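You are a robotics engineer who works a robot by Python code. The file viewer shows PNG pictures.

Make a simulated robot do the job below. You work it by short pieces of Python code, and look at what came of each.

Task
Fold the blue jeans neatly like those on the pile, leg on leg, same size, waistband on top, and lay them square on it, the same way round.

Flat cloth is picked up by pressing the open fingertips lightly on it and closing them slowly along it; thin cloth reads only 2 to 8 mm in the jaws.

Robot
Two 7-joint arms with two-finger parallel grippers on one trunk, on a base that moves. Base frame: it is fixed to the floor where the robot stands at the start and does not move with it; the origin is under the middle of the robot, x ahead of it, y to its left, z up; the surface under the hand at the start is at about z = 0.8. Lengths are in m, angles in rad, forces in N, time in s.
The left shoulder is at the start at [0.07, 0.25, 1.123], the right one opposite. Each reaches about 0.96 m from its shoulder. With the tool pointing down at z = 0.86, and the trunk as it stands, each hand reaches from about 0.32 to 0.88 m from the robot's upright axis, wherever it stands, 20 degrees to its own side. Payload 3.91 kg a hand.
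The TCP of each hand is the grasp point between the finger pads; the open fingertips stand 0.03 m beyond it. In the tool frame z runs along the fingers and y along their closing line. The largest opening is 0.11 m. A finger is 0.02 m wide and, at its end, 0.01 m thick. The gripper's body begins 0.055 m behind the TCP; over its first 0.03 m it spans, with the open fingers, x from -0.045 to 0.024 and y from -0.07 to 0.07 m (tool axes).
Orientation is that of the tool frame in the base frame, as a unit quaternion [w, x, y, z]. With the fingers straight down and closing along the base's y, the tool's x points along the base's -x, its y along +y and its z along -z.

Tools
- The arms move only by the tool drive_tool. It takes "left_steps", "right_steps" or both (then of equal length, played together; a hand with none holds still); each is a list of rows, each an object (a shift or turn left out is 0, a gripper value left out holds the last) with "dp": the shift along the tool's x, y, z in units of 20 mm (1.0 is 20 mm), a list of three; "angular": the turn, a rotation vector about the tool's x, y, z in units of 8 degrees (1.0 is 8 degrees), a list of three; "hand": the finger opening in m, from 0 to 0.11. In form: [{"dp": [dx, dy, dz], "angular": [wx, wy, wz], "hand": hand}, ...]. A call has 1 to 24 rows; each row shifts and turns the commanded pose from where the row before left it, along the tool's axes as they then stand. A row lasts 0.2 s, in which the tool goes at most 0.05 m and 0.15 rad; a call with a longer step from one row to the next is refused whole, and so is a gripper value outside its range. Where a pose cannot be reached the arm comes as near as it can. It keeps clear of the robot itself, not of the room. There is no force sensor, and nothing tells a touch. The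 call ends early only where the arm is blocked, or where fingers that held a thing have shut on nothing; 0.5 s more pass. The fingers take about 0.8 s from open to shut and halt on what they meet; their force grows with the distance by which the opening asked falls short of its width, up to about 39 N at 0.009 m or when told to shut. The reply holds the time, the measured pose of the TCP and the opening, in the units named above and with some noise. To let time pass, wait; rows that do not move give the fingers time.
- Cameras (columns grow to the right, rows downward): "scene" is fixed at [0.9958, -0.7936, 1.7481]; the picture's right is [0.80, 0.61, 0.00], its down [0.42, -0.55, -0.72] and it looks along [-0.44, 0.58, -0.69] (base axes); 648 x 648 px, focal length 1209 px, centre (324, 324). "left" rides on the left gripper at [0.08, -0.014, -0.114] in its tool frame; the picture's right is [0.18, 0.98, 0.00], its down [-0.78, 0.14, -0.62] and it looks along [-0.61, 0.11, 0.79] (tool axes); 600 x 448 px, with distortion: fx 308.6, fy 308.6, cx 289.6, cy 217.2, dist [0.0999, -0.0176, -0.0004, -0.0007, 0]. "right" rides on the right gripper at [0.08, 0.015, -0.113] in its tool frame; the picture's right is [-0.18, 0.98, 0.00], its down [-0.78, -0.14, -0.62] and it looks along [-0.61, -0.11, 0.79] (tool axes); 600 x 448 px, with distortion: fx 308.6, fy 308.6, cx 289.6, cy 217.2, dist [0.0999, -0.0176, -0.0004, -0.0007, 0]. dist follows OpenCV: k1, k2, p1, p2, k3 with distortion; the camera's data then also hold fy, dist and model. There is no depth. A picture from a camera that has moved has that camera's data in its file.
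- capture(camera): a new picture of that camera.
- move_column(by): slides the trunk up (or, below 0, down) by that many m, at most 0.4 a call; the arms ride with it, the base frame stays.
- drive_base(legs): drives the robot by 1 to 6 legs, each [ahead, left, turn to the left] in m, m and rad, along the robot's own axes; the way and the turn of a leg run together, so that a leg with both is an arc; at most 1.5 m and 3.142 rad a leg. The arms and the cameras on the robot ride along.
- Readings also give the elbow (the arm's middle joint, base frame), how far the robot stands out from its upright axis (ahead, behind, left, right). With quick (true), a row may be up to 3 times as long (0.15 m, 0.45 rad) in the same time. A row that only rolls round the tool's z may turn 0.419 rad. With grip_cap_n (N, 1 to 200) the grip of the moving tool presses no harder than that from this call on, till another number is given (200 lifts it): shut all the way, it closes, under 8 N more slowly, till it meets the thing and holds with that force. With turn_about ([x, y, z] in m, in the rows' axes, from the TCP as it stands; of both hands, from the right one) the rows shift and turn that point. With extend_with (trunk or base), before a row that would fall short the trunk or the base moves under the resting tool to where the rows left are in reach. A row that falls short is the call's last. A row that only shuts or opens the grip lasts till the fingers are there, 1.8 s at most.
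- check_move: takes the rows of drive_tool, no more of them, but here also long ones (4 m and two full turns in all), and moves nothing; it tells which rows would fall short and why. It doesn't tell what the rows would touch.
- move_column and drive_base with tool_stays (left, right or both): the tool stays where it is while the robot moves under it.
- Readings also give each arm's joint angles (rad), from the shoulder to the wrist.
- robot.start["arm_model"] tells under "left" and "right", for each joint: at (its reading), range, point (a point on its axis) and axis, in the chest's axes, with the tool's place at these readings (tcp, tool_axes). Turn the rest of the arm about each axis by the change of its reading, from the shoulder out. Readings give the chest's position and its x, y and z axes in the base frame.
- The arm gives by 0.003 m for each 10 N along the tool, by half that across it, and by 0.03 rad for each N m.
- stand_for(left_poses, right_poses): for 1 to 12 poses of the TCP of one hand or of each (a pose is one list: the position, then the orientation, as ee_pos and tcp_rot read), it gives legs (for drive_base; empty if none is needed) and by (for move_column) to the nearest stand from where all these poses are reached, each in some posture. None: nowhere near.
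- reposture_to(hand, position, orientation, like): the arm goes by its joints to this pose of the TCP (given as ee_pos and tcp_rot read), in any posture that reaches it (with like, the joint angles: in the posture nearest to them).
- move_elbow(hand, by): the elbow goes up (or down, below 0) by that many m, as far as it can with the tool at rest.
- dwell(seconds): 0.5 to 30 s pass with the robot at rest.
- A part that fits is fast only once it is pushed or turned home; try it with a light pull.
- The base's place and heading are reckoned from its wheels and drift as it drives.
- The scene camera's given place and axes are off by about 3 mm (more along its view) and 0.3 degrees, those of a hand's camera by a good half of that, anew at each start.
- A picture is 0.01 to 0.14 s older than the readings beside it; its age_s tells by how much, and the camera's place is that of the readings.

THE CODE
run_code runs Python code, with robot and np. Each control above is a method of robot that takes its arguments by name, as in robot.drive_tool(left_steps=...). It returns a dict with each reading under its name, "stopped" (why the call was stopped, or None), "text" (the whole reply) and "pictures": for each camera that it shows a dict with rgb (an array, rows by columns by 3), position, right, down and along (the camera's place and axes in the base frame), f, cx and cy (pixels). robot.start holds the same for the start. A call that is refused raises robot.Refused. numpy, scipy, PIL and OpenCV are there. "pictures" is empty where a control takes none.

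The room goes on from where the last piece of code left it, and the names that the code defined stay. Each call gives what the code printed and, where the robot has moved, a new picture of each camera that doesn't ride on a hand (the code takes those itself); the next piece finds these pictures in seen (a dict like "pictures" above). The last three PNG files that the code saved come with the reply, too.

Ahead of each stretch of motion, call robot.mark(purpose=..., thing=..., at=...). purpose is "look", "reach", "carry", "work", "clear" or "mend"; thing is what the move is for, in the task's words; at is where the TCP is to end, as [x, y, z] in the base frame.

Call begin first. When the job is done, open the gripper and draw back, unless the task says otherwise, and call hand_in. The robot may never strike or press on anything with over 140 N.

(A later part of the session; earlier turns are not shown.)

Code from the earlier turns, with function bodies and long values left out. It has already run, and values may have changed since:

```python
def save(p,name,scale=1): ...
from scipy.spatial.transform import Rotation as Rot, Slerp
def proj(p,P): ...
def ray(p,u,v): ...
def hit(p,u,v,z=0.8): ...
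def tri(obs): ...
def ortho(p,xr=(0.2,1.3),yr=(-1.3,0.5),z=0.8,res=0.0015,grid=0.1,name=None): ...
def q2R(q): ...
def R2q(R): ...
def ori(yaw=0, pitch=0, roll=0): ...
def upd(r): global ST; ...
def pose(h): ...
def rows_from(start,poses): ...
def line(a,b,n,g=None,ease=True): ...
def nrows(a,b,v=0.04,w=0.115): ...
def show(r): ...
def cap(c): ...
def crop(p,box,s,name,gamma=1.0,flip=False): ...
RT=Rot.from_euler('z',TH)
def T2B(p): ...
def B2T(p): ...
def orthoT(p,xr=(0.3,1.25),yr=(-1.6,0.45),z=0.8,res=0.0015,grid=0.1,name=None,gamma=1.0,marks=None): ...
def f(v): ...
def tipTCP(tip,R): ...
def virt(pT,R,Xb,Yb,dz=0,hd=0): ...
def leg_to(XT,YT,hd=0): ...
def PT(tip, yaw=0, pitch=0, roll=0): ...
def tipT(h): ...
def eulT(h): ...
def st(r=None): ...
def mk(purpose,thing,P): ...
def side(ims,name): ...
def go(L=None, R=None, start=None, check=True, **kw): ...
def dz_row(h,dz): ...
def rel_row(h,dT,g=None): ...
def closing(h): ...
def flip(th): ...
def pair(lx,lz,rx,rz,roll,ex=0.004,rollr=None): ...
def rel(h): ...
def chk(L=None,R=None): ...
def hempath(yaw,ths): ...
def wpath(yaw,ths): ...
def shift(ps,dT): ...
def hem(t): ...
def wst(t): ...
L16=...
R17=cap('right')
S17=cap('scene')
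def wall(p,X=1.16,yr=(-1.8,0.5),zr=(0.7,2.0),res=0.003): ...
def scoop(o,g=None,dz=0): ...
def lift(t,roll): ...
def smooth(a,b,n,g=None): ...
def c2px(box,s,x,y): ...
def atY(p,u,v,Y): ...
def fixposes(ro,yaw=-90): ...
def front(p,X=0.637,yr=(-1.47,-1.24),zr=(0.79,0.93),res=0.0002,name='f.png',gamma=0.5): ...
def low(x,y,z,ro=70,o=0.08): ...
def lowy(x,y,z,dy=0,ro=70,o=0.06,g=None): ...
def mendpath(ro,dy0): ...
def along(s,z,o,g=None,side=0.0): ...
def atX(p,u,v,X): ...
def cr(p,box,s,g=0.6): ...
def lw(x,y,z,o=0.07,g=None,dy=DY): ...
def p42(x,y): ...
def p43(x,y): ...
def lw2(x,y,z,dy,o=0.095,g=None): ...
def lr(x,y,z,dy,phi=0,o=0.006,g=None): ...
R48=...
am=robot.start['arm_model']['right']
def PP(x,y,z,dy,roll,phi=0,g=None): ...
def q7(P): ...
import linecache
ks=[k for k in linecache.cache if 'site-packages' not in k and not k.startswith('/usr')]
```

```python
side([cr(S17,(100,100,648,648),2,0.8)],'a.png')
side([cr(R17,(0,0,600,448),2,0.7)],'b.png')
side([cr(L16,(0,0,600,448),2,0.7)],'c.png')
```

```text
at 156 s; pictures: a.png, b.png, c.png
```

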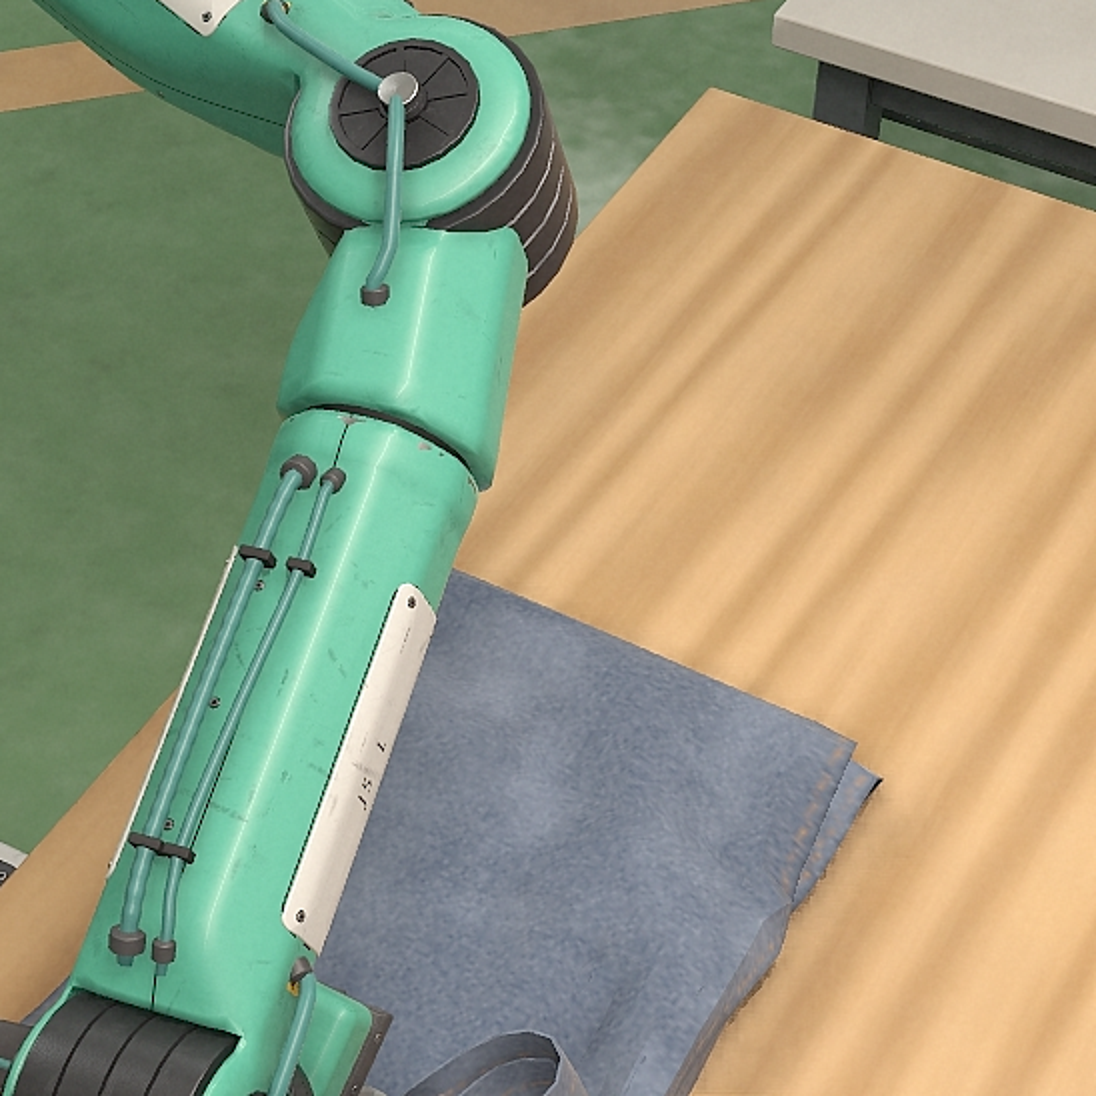

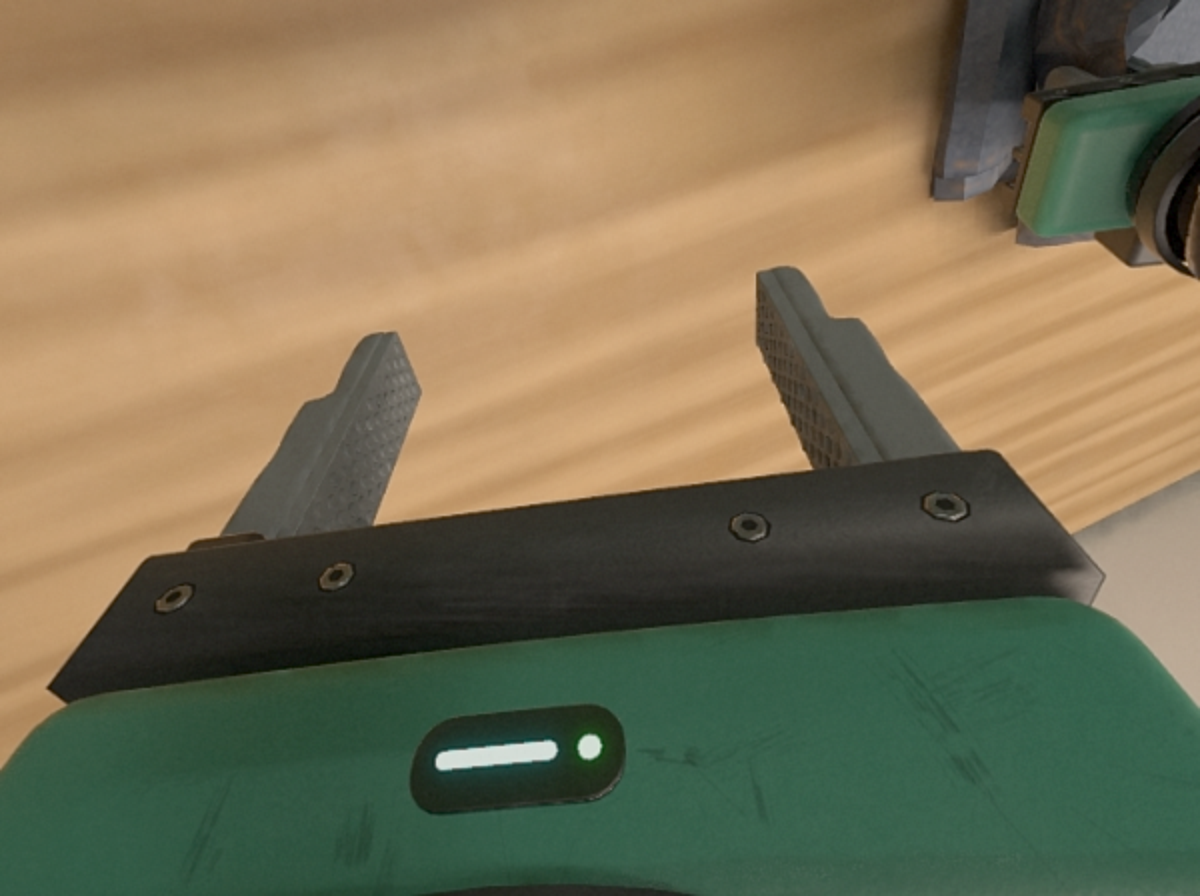

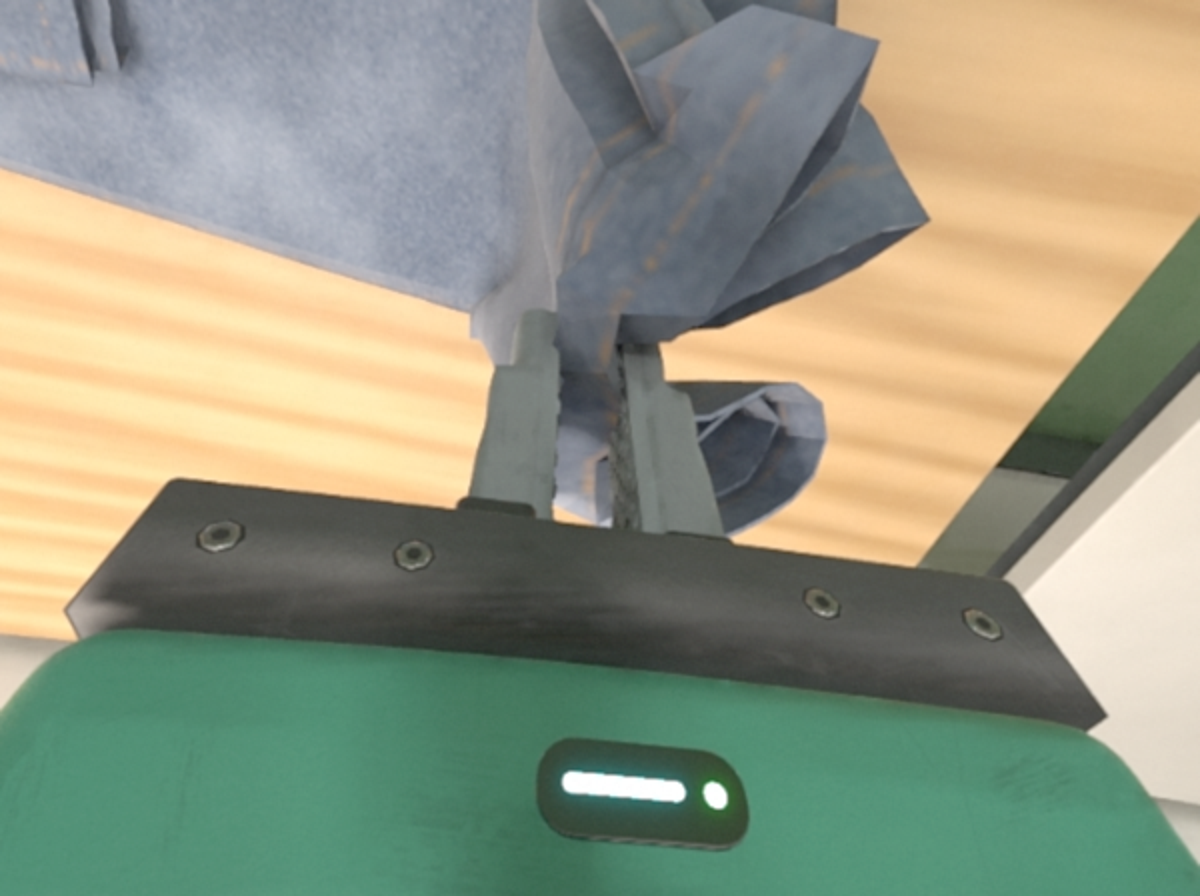

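```python
liftp=[(0.704,-1.327,0.950,13,70,7),(0.712,-1.330,0.980,13,69,4),(0.727,-1.333,1.014,13,67,2),(0.748,-1.336,1.048,13,65,0),(0.774,-1.338,1.081,13,63,0),(0.804,-1.339,1.112,13,61,0),(0.836,-1.340,1.139,13,59,0),(0.865,-1.340,1.159,13,57,0),(0.887,-1.340,1.171,13,56,0),(0.898,-1.340,1.176,13,55,0)]
LS=[PP(*q) for q in liftp]
DX=0.14
layp=[(1.030,-1.341,1.171,13,55,0),(1.010,-1.345,1.160,14,55,0),(0.982,-1.350,1.141,15,56,-2),(0.952,-1.355,1.117,16,57,-5),(0.922,-1.360,1.090,17,59,-8),(0.892,-1.364,1.061,18,61,-11),(0.864,-1.368,1.032,19,63,-14),(0.838,-1.370,1.003,19,65,-15),(0.816,-1.370,0.975,19,67,-13),(0.798,-1.369,0.950,19,68,-7),(0.785,-1.367,0.930,19,68,0),(0.774,-1.362,0.914,19,68,5),(0.760,-1.351,0.905,17,68,6),(0.742,-1.334,0.901,14,69,5),(0.722,-1.315,0.900,11,70,3),(0.706,-1.299,0.899,9,70,1),(0.702,-1.295,0.898,9,70,0)]
YS=[PP(*q) for q in layp]
chk(R=LS)
chk(R=LS[1::2]+shift(YS,[DX,0,0]))
wL=PT([0.80-DX,-1.02,1.15],-90,30,0)
chk(L=smooth(pose('left'),wL,len(LS)+4),R=LS+[LS[-1]]*4)
```

```text
every row is in reach
every row is in reach
every row is in reach
at 156 s; pictures: scene
```

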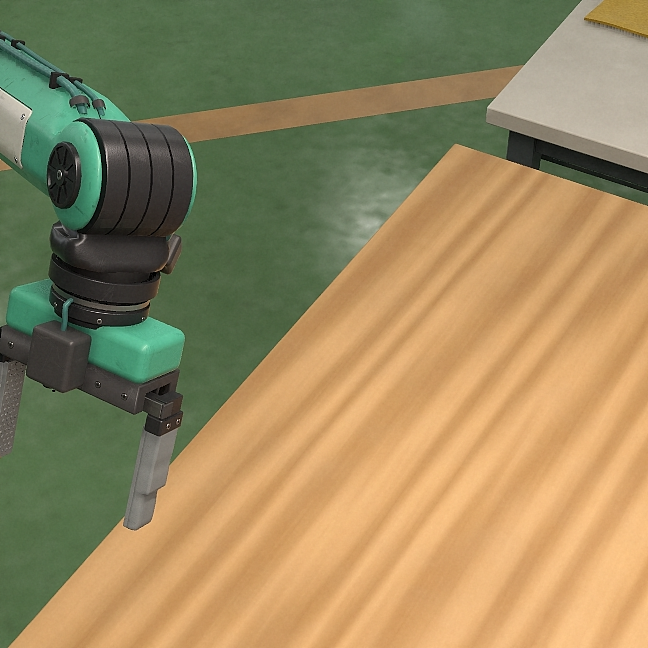

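```python
from scipy.interpolate import PchipInterpolator
def resamp(pts,n,ease=0.6):
    A=np.array(pts,float);s=np.r_[0,np.cumsum(np.linalg.norm(np.diff(A[:,:3],axis=0),axis=1))];f=PchipInterpolator(s/s[-1],A,axis=0)
    t=np.arange(1,n+1)/n;t=(1-ease)*t+ease*(0.5-0.5*np.cos(np.pi*t))
    return [tuple(f(min(v,1))) for v in t]
n=16
LS=[PP(*q) for q in resamp([(0.7018,-1.3241,0.9376,13,70,9)]+liftp,n)]
mk('mend','blue jeans (raise the waist third to lay it anew)',LS[-1])
r=go(L=line(pose('left'),wL,n),R=LS);st(r)
R49=cap('right');L49=cap('left');save(R49,'r.png',2);save(L49,'l.png',2)
```

```text
left tip [ 0.6614 -1.0184  1.1494] ypr [-90.1  29.7  -0. ] open 0.1096 elbow [ 0.38 -0.67  1.27] q [1.719, 0.117, -1.459, 0.887, 1.97, -1.391, -0.787]
  right tip [ 0.8968 -1.3412  1.1764] ypr [-77.   -0.1  54.9] open 0.0074 elbow [ 0.36 -1.34  1.21] q [1.511, 0.398, -0.658, 0.487, -2.107, 0.974, -1.932]
  t 160.0 chest z 1.2115
at 161 s; pictures: scene, r.png, l.png
```

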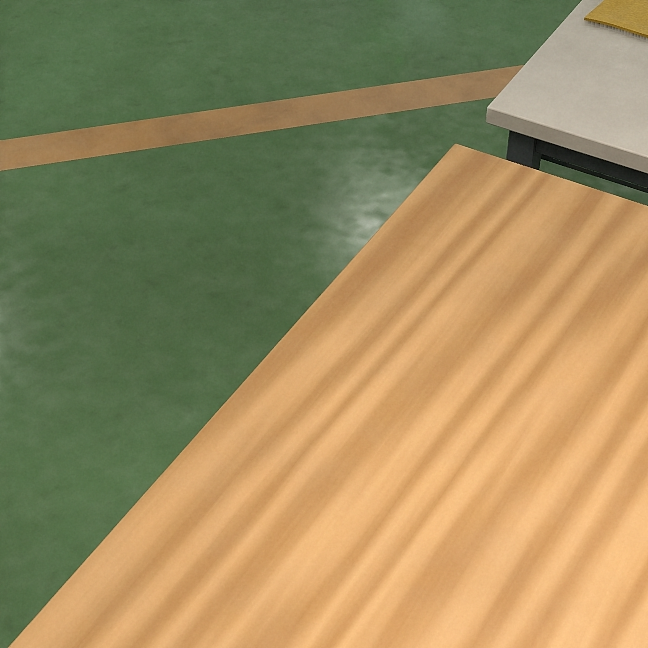

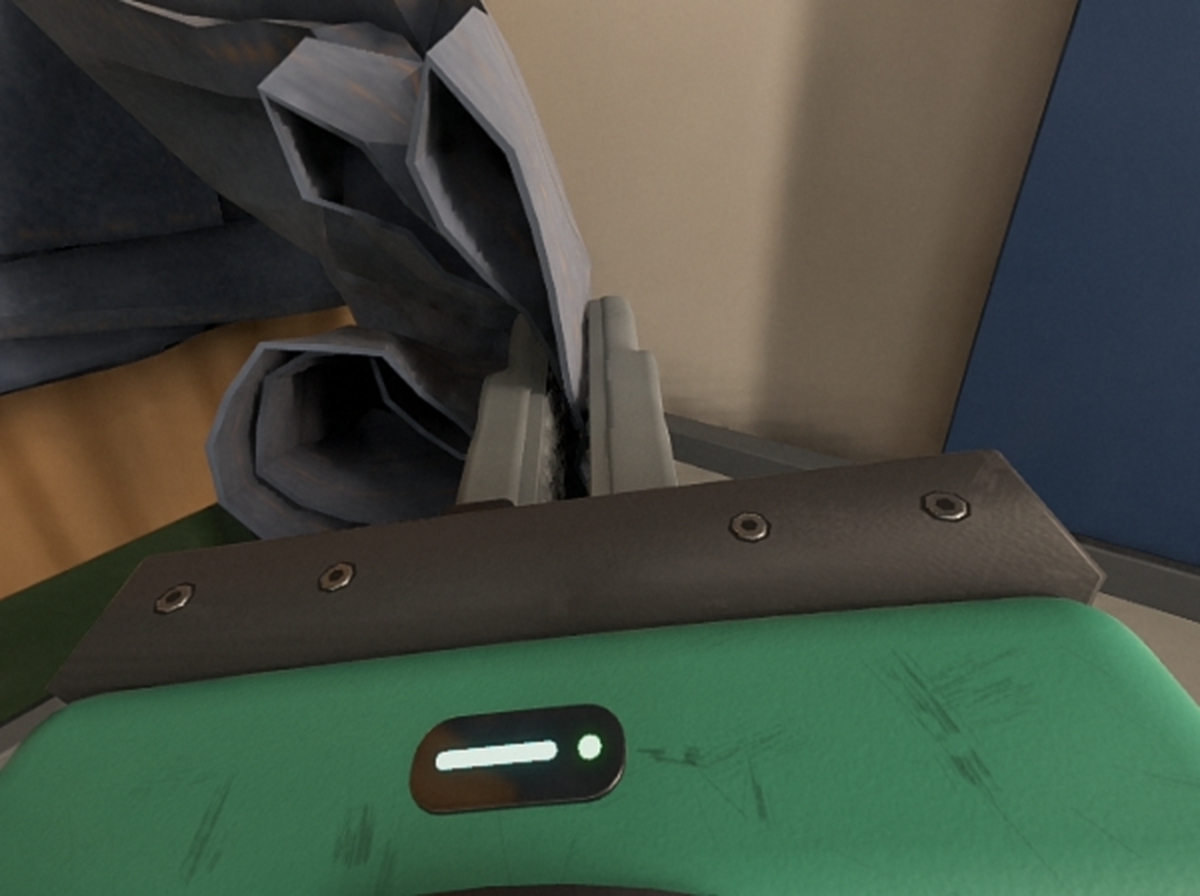

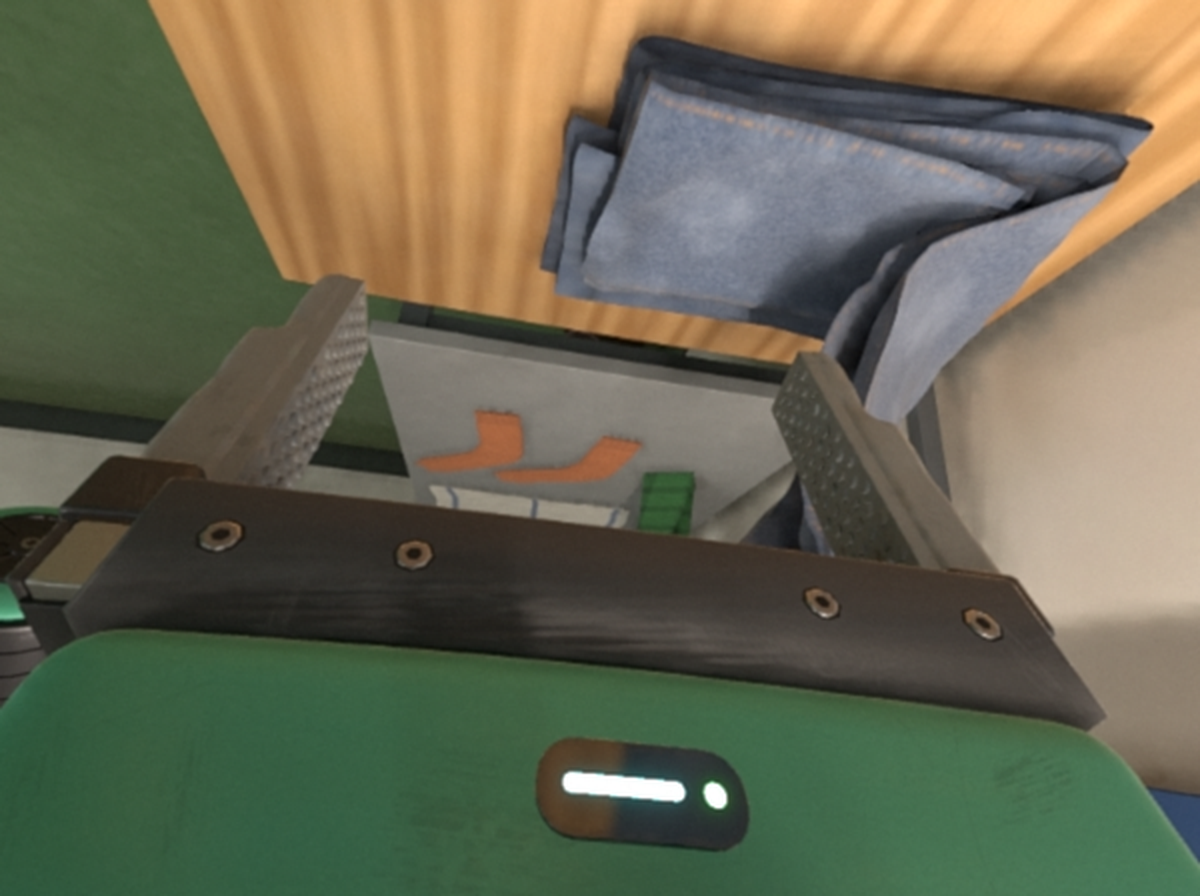

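```python
orthoT(L49,xr=(0.58,1.14),yr=(-1.52,-1.06),z=0.86,res=0.0006,grid=0.05,gamma=0.7,name='o.png')
cr(L49,(400,20,600,220),6,0.6).save('c.png')
cr(R49,(0,0,330,290),4,0.45).save('d.png')
```

```text
at 161 s; pictures: o.png, c.png, d.png
```

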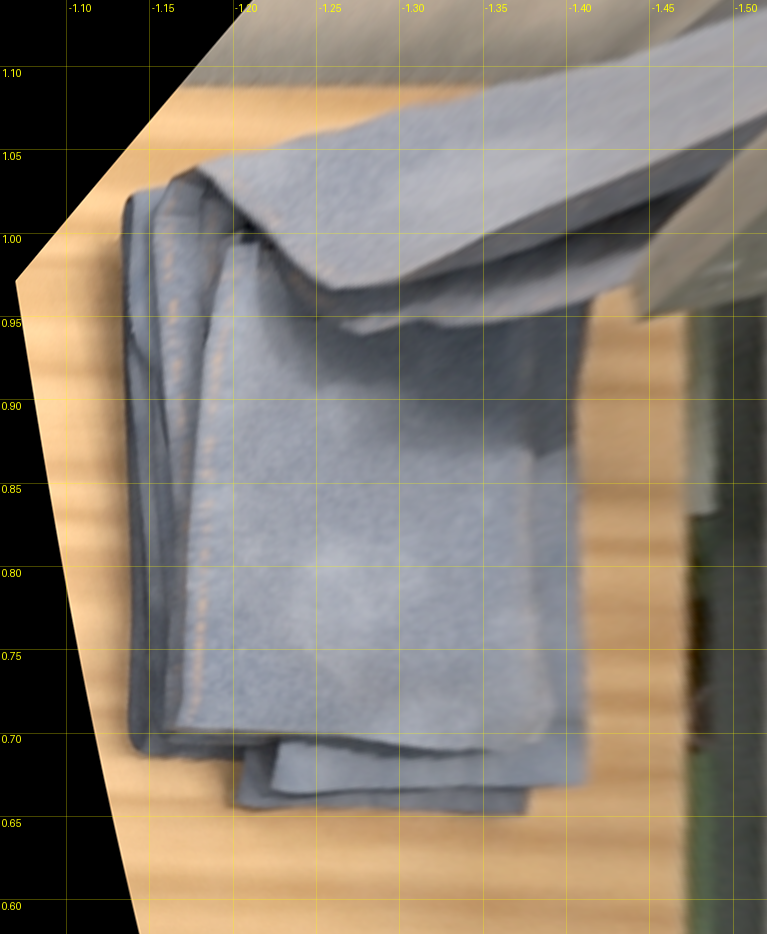

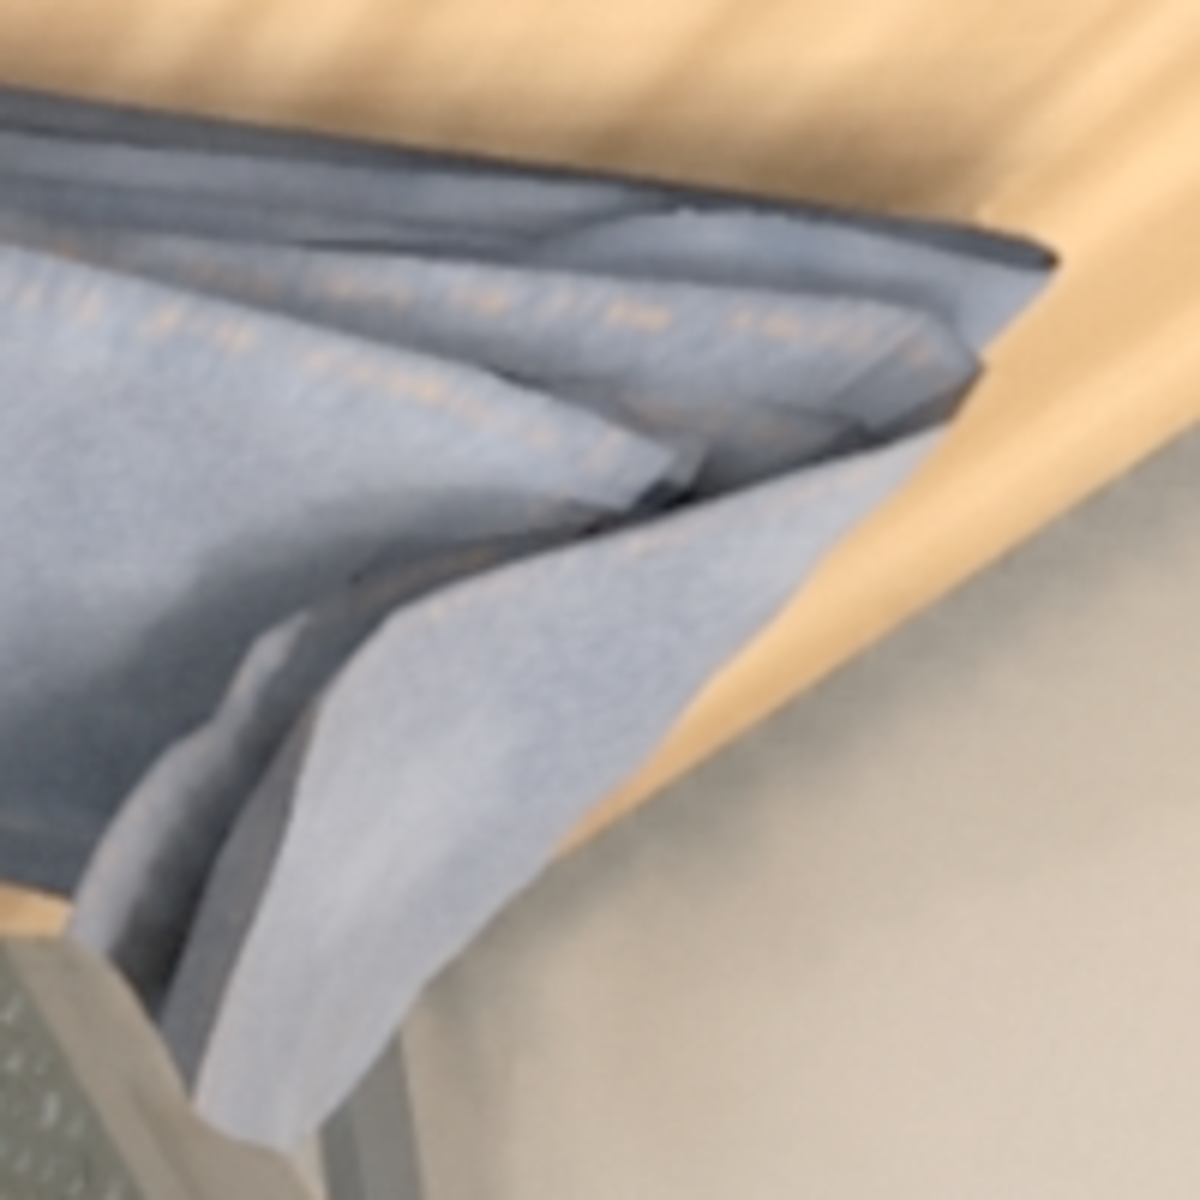

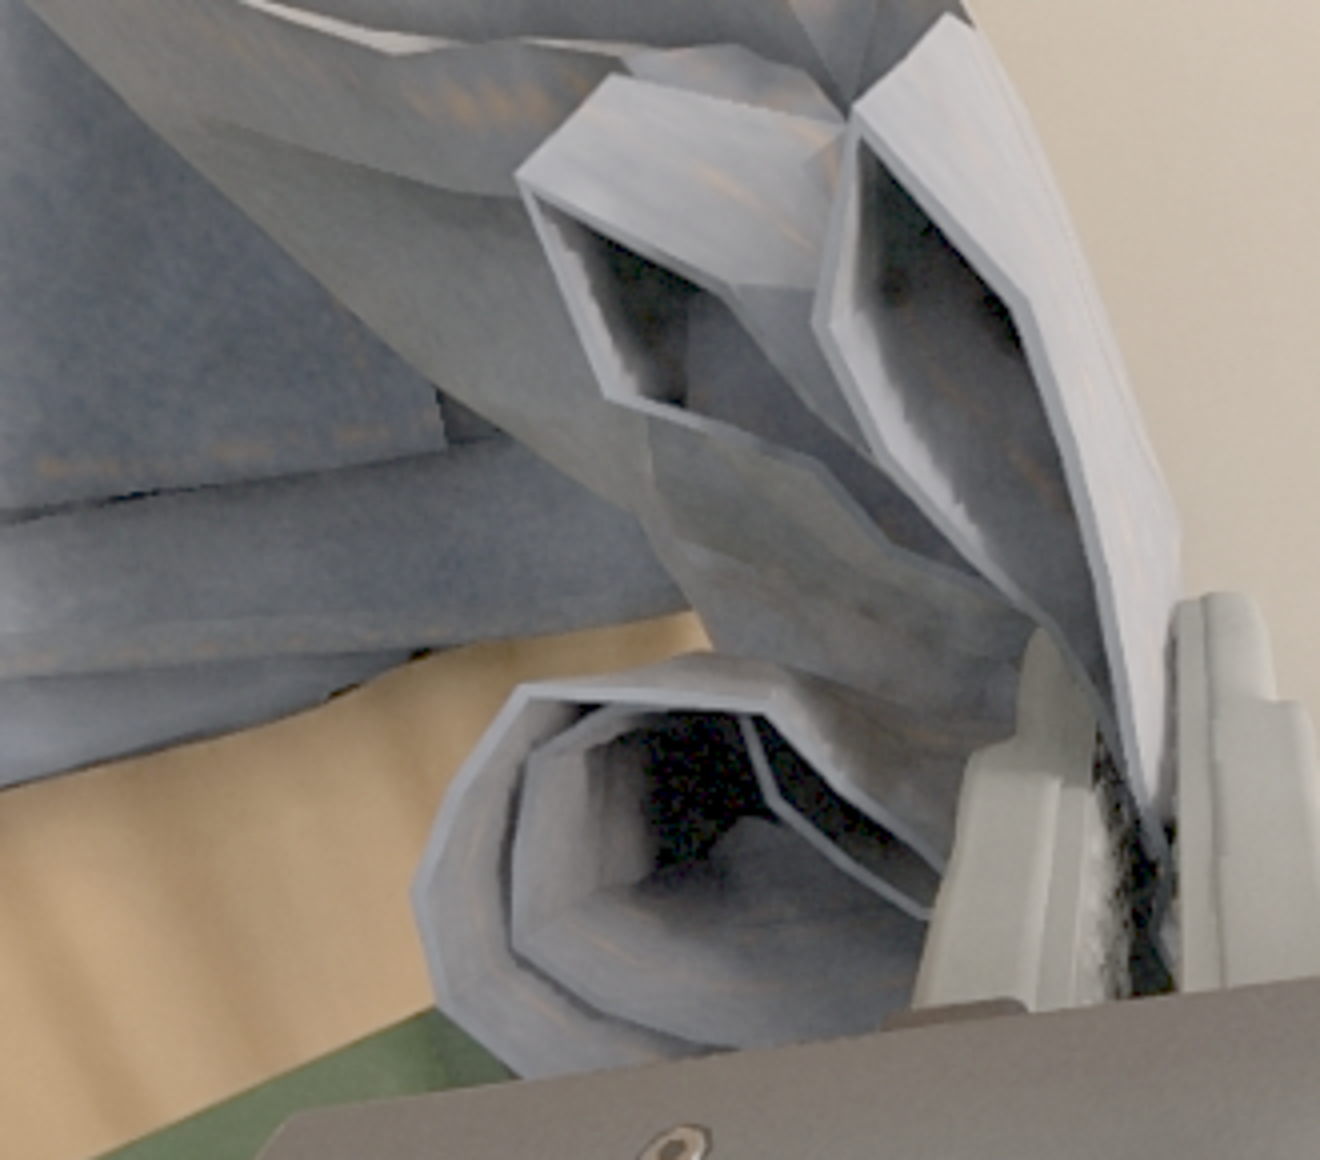

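```python
mk('mend','blue jeans (raise the waist third to lay it anew)',PP(1.037,-1.341,1.176,13,55))
r=upd(robot.drive_base(legs=[[0.14,0.0,0.0]]));print(B2T(list(r['robot x, y, heading'][:2])+[0]),r['robot x, y, heading'],r['stopped']);st(r)
R50=cap('right');L50=cap('left');save(R50,'r.png',2);save(L50,'l.png',2)
orthoT(L50,xr=(0.58,1.14),yr=(-1.52,-1.06),z=0.86,res=0.0006,grid=0.05,gamma=0.7,name='o.png')
```

```text
[ 0.05677577 -0.9432332   0.        ] [0.164, -0.9306, 0.116] None
  left tip [ 0.801  -1.0184  1.1495] ypr [-89.9  29.7  -0.1] open 0.1096 elbow [ 0.52 -0.67  1.27] q [1.721, 0.117, -1.459, 0.888, 1.97, -1.391, -0.787]
  right tip [ 1.0362 -1.3398  1.177 ] ypr [-76.8  -0.1  55. ] open 0.0075 elbow [ 0.5  -1.34  1.21] q [1.51, 0.401, -0.66, 0.496, -2.108, 0.976, -1.927]
  t 162.9 chest z 1.2115
at 163 s; pictures: scene, r.png, l.png, o.png
```

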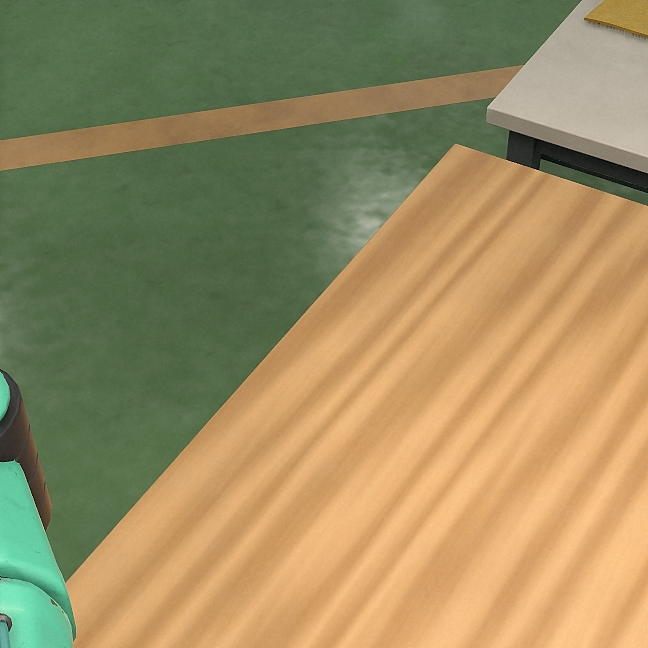

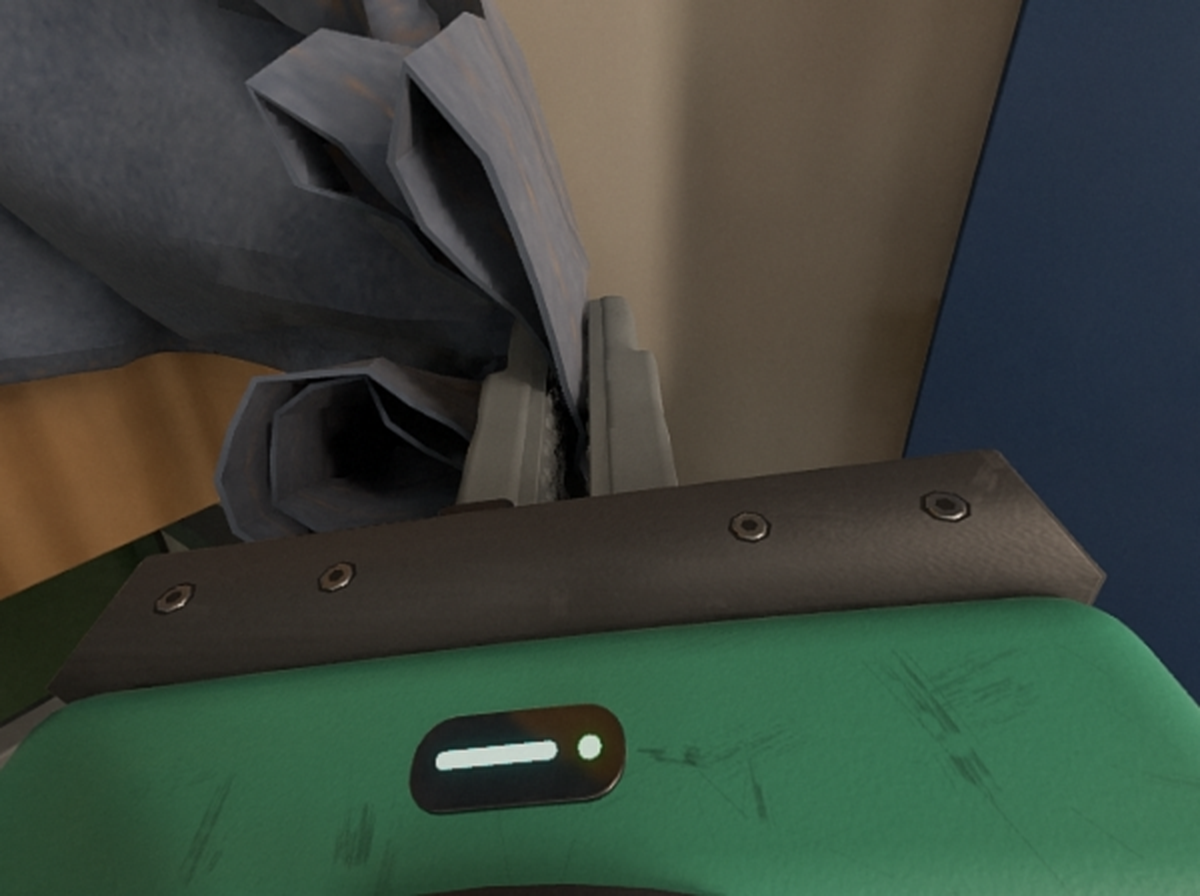

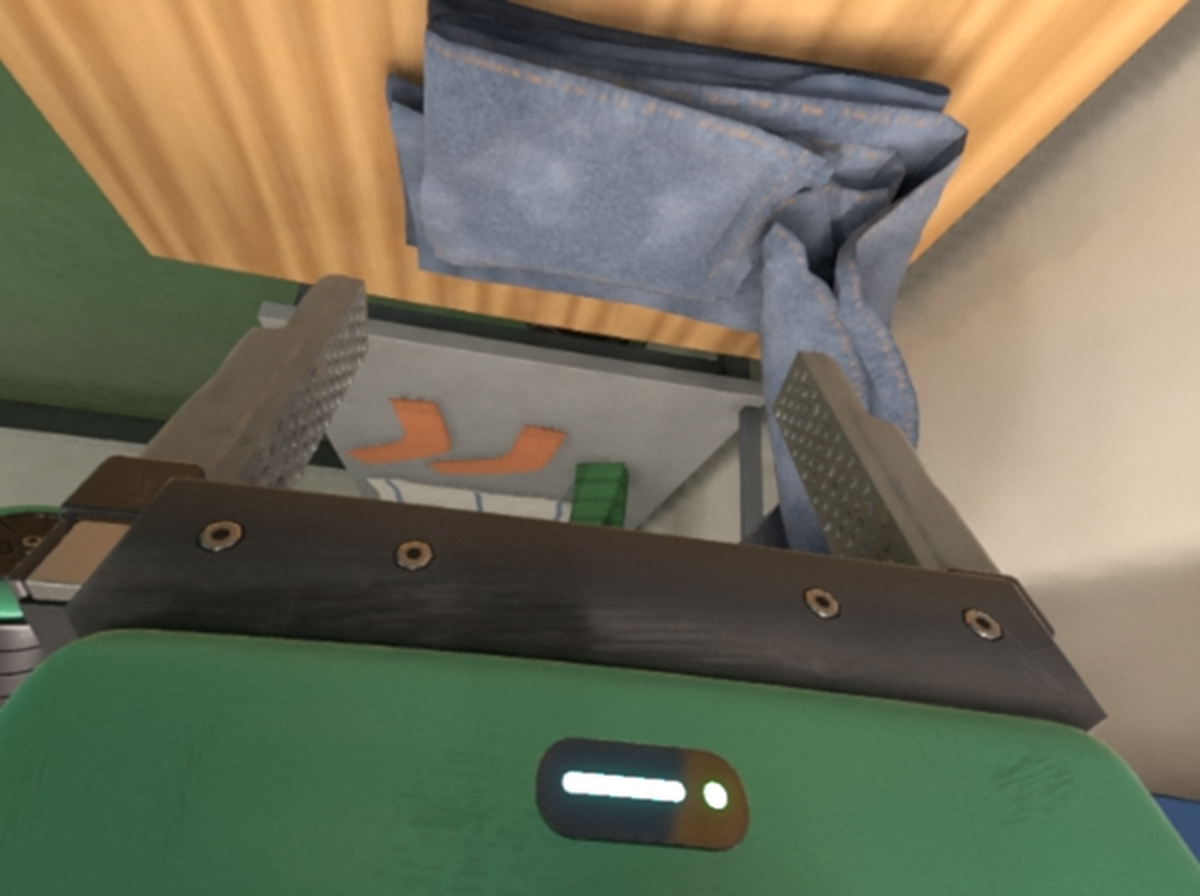

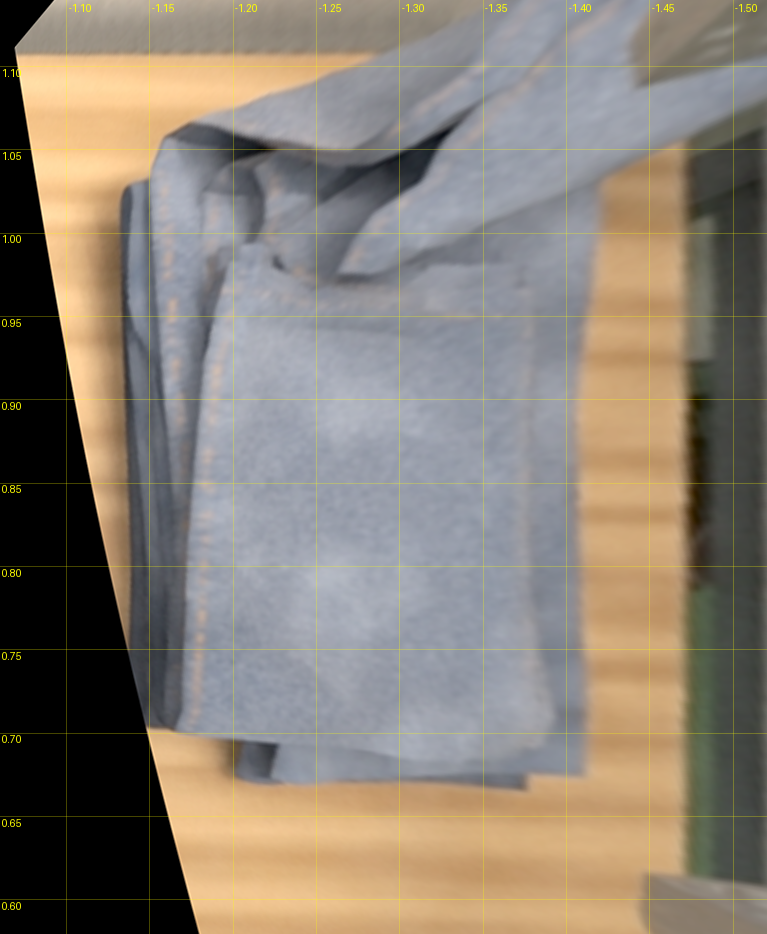

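```python
cr(L50,(340,30,520,250),6,0.7).save('c.png')
cr(R50,(0,0,330,290),4,0.5).save('d.png')
```

```text
at 163 s; pictures: c.png, d.png
```

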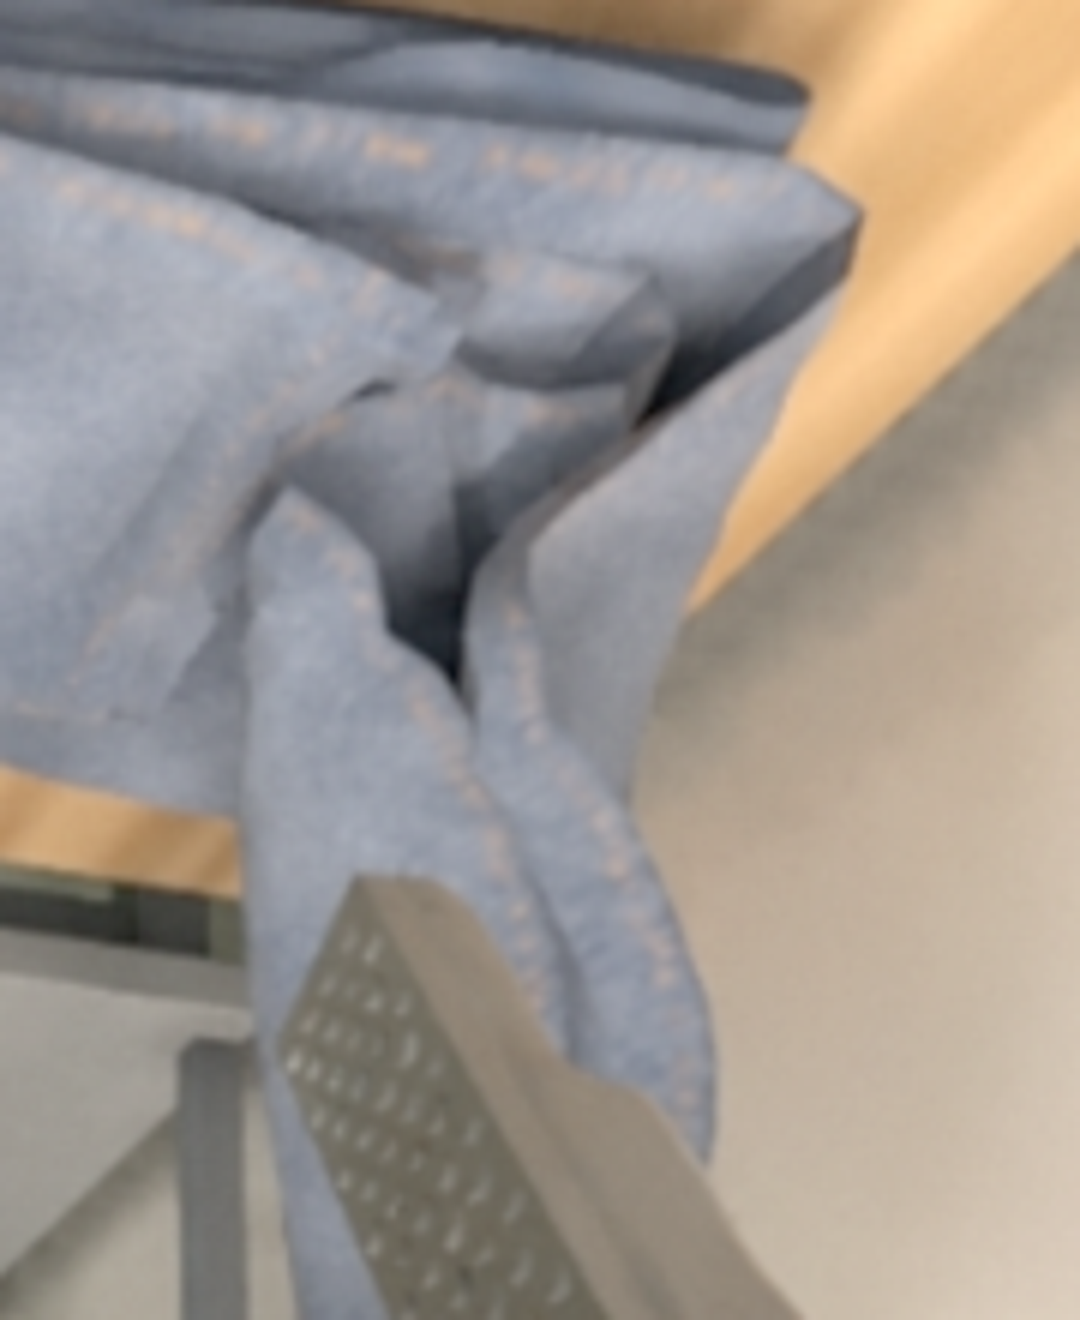

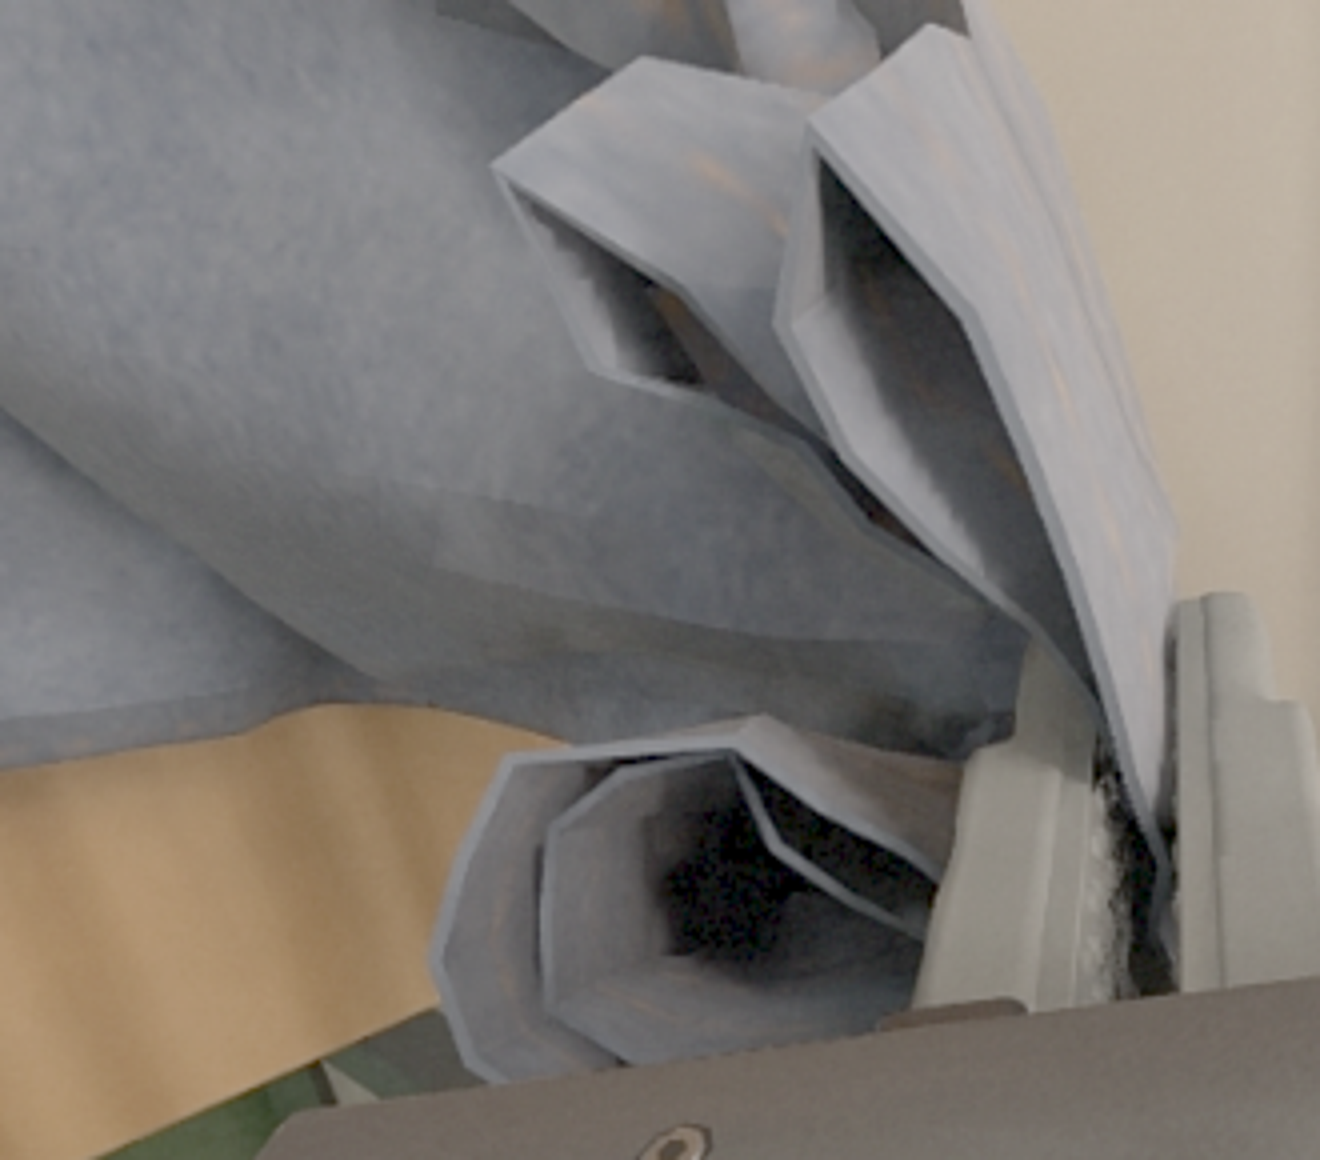

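```python
lay1=[(1.0362,-1.3398,1.177,13,55,0),(0.975,-1.342,1.184,14,55,0),(0.925,-1.347,1.167,15,55,-1),(0.872,-1.354,1.102,16,57,-5),(0.828,-1.361,1.040,18,60,-10),(0.812,-1.364,1.016,19,61,-12)]
lay2=[(0.788,-1.366,0.980,19,63,-12),(0.760,-1.365,0.932,19,65,-3),(0.746,-1.361,0.908,18,66,4),(0.730,-1.342,0.901,15,68,5),(0.712,-1.315,0.900,11,70,3),(0.702,-1.295,0.898,9,70,0)]
S1=[PP(*q) for q in resamp(lay1,13)]
chk(R=S1+[PP(*q) for q in lay2])
mk('mend','blue jeans (lay the waist third square)',PP(*lay2[-1]))
r=go(R=S1);st(r)
R51=cap('right');L51=cap('left');save(R51,'r.png',2);save(L51,'l.png',2)
orthoT(L51,xr=(0.58,1.14),yr=(-1.52,-1.06),z=0.875,res=0.0006,grid=0.05,gamma=0.7,name='o.png')
```

```text
every row is in reach
  left tip [ 0.8015 -1.0185  1.1491] ypr [-89.9  29.7  -0.2] open 0.1096 elbow [ 0.52 -0.67  1.27] q [1.719, 0.115, -1.459, 0.88, 1.97, -1.391, -0.792]
  right tip [ 0.813  -1.3641  1.0147] ypr [-65.1  10.4  60.2] open 0.0074 elbow [ 0.28 -1.53  1.06] q [0.689, 1.026, -0.562, 1.632, -1.995, 0.721, -1.765]
  t 168.7 chest z 1.2116
at 169 s; pictures: scene, r.png, l.png, o.png
```

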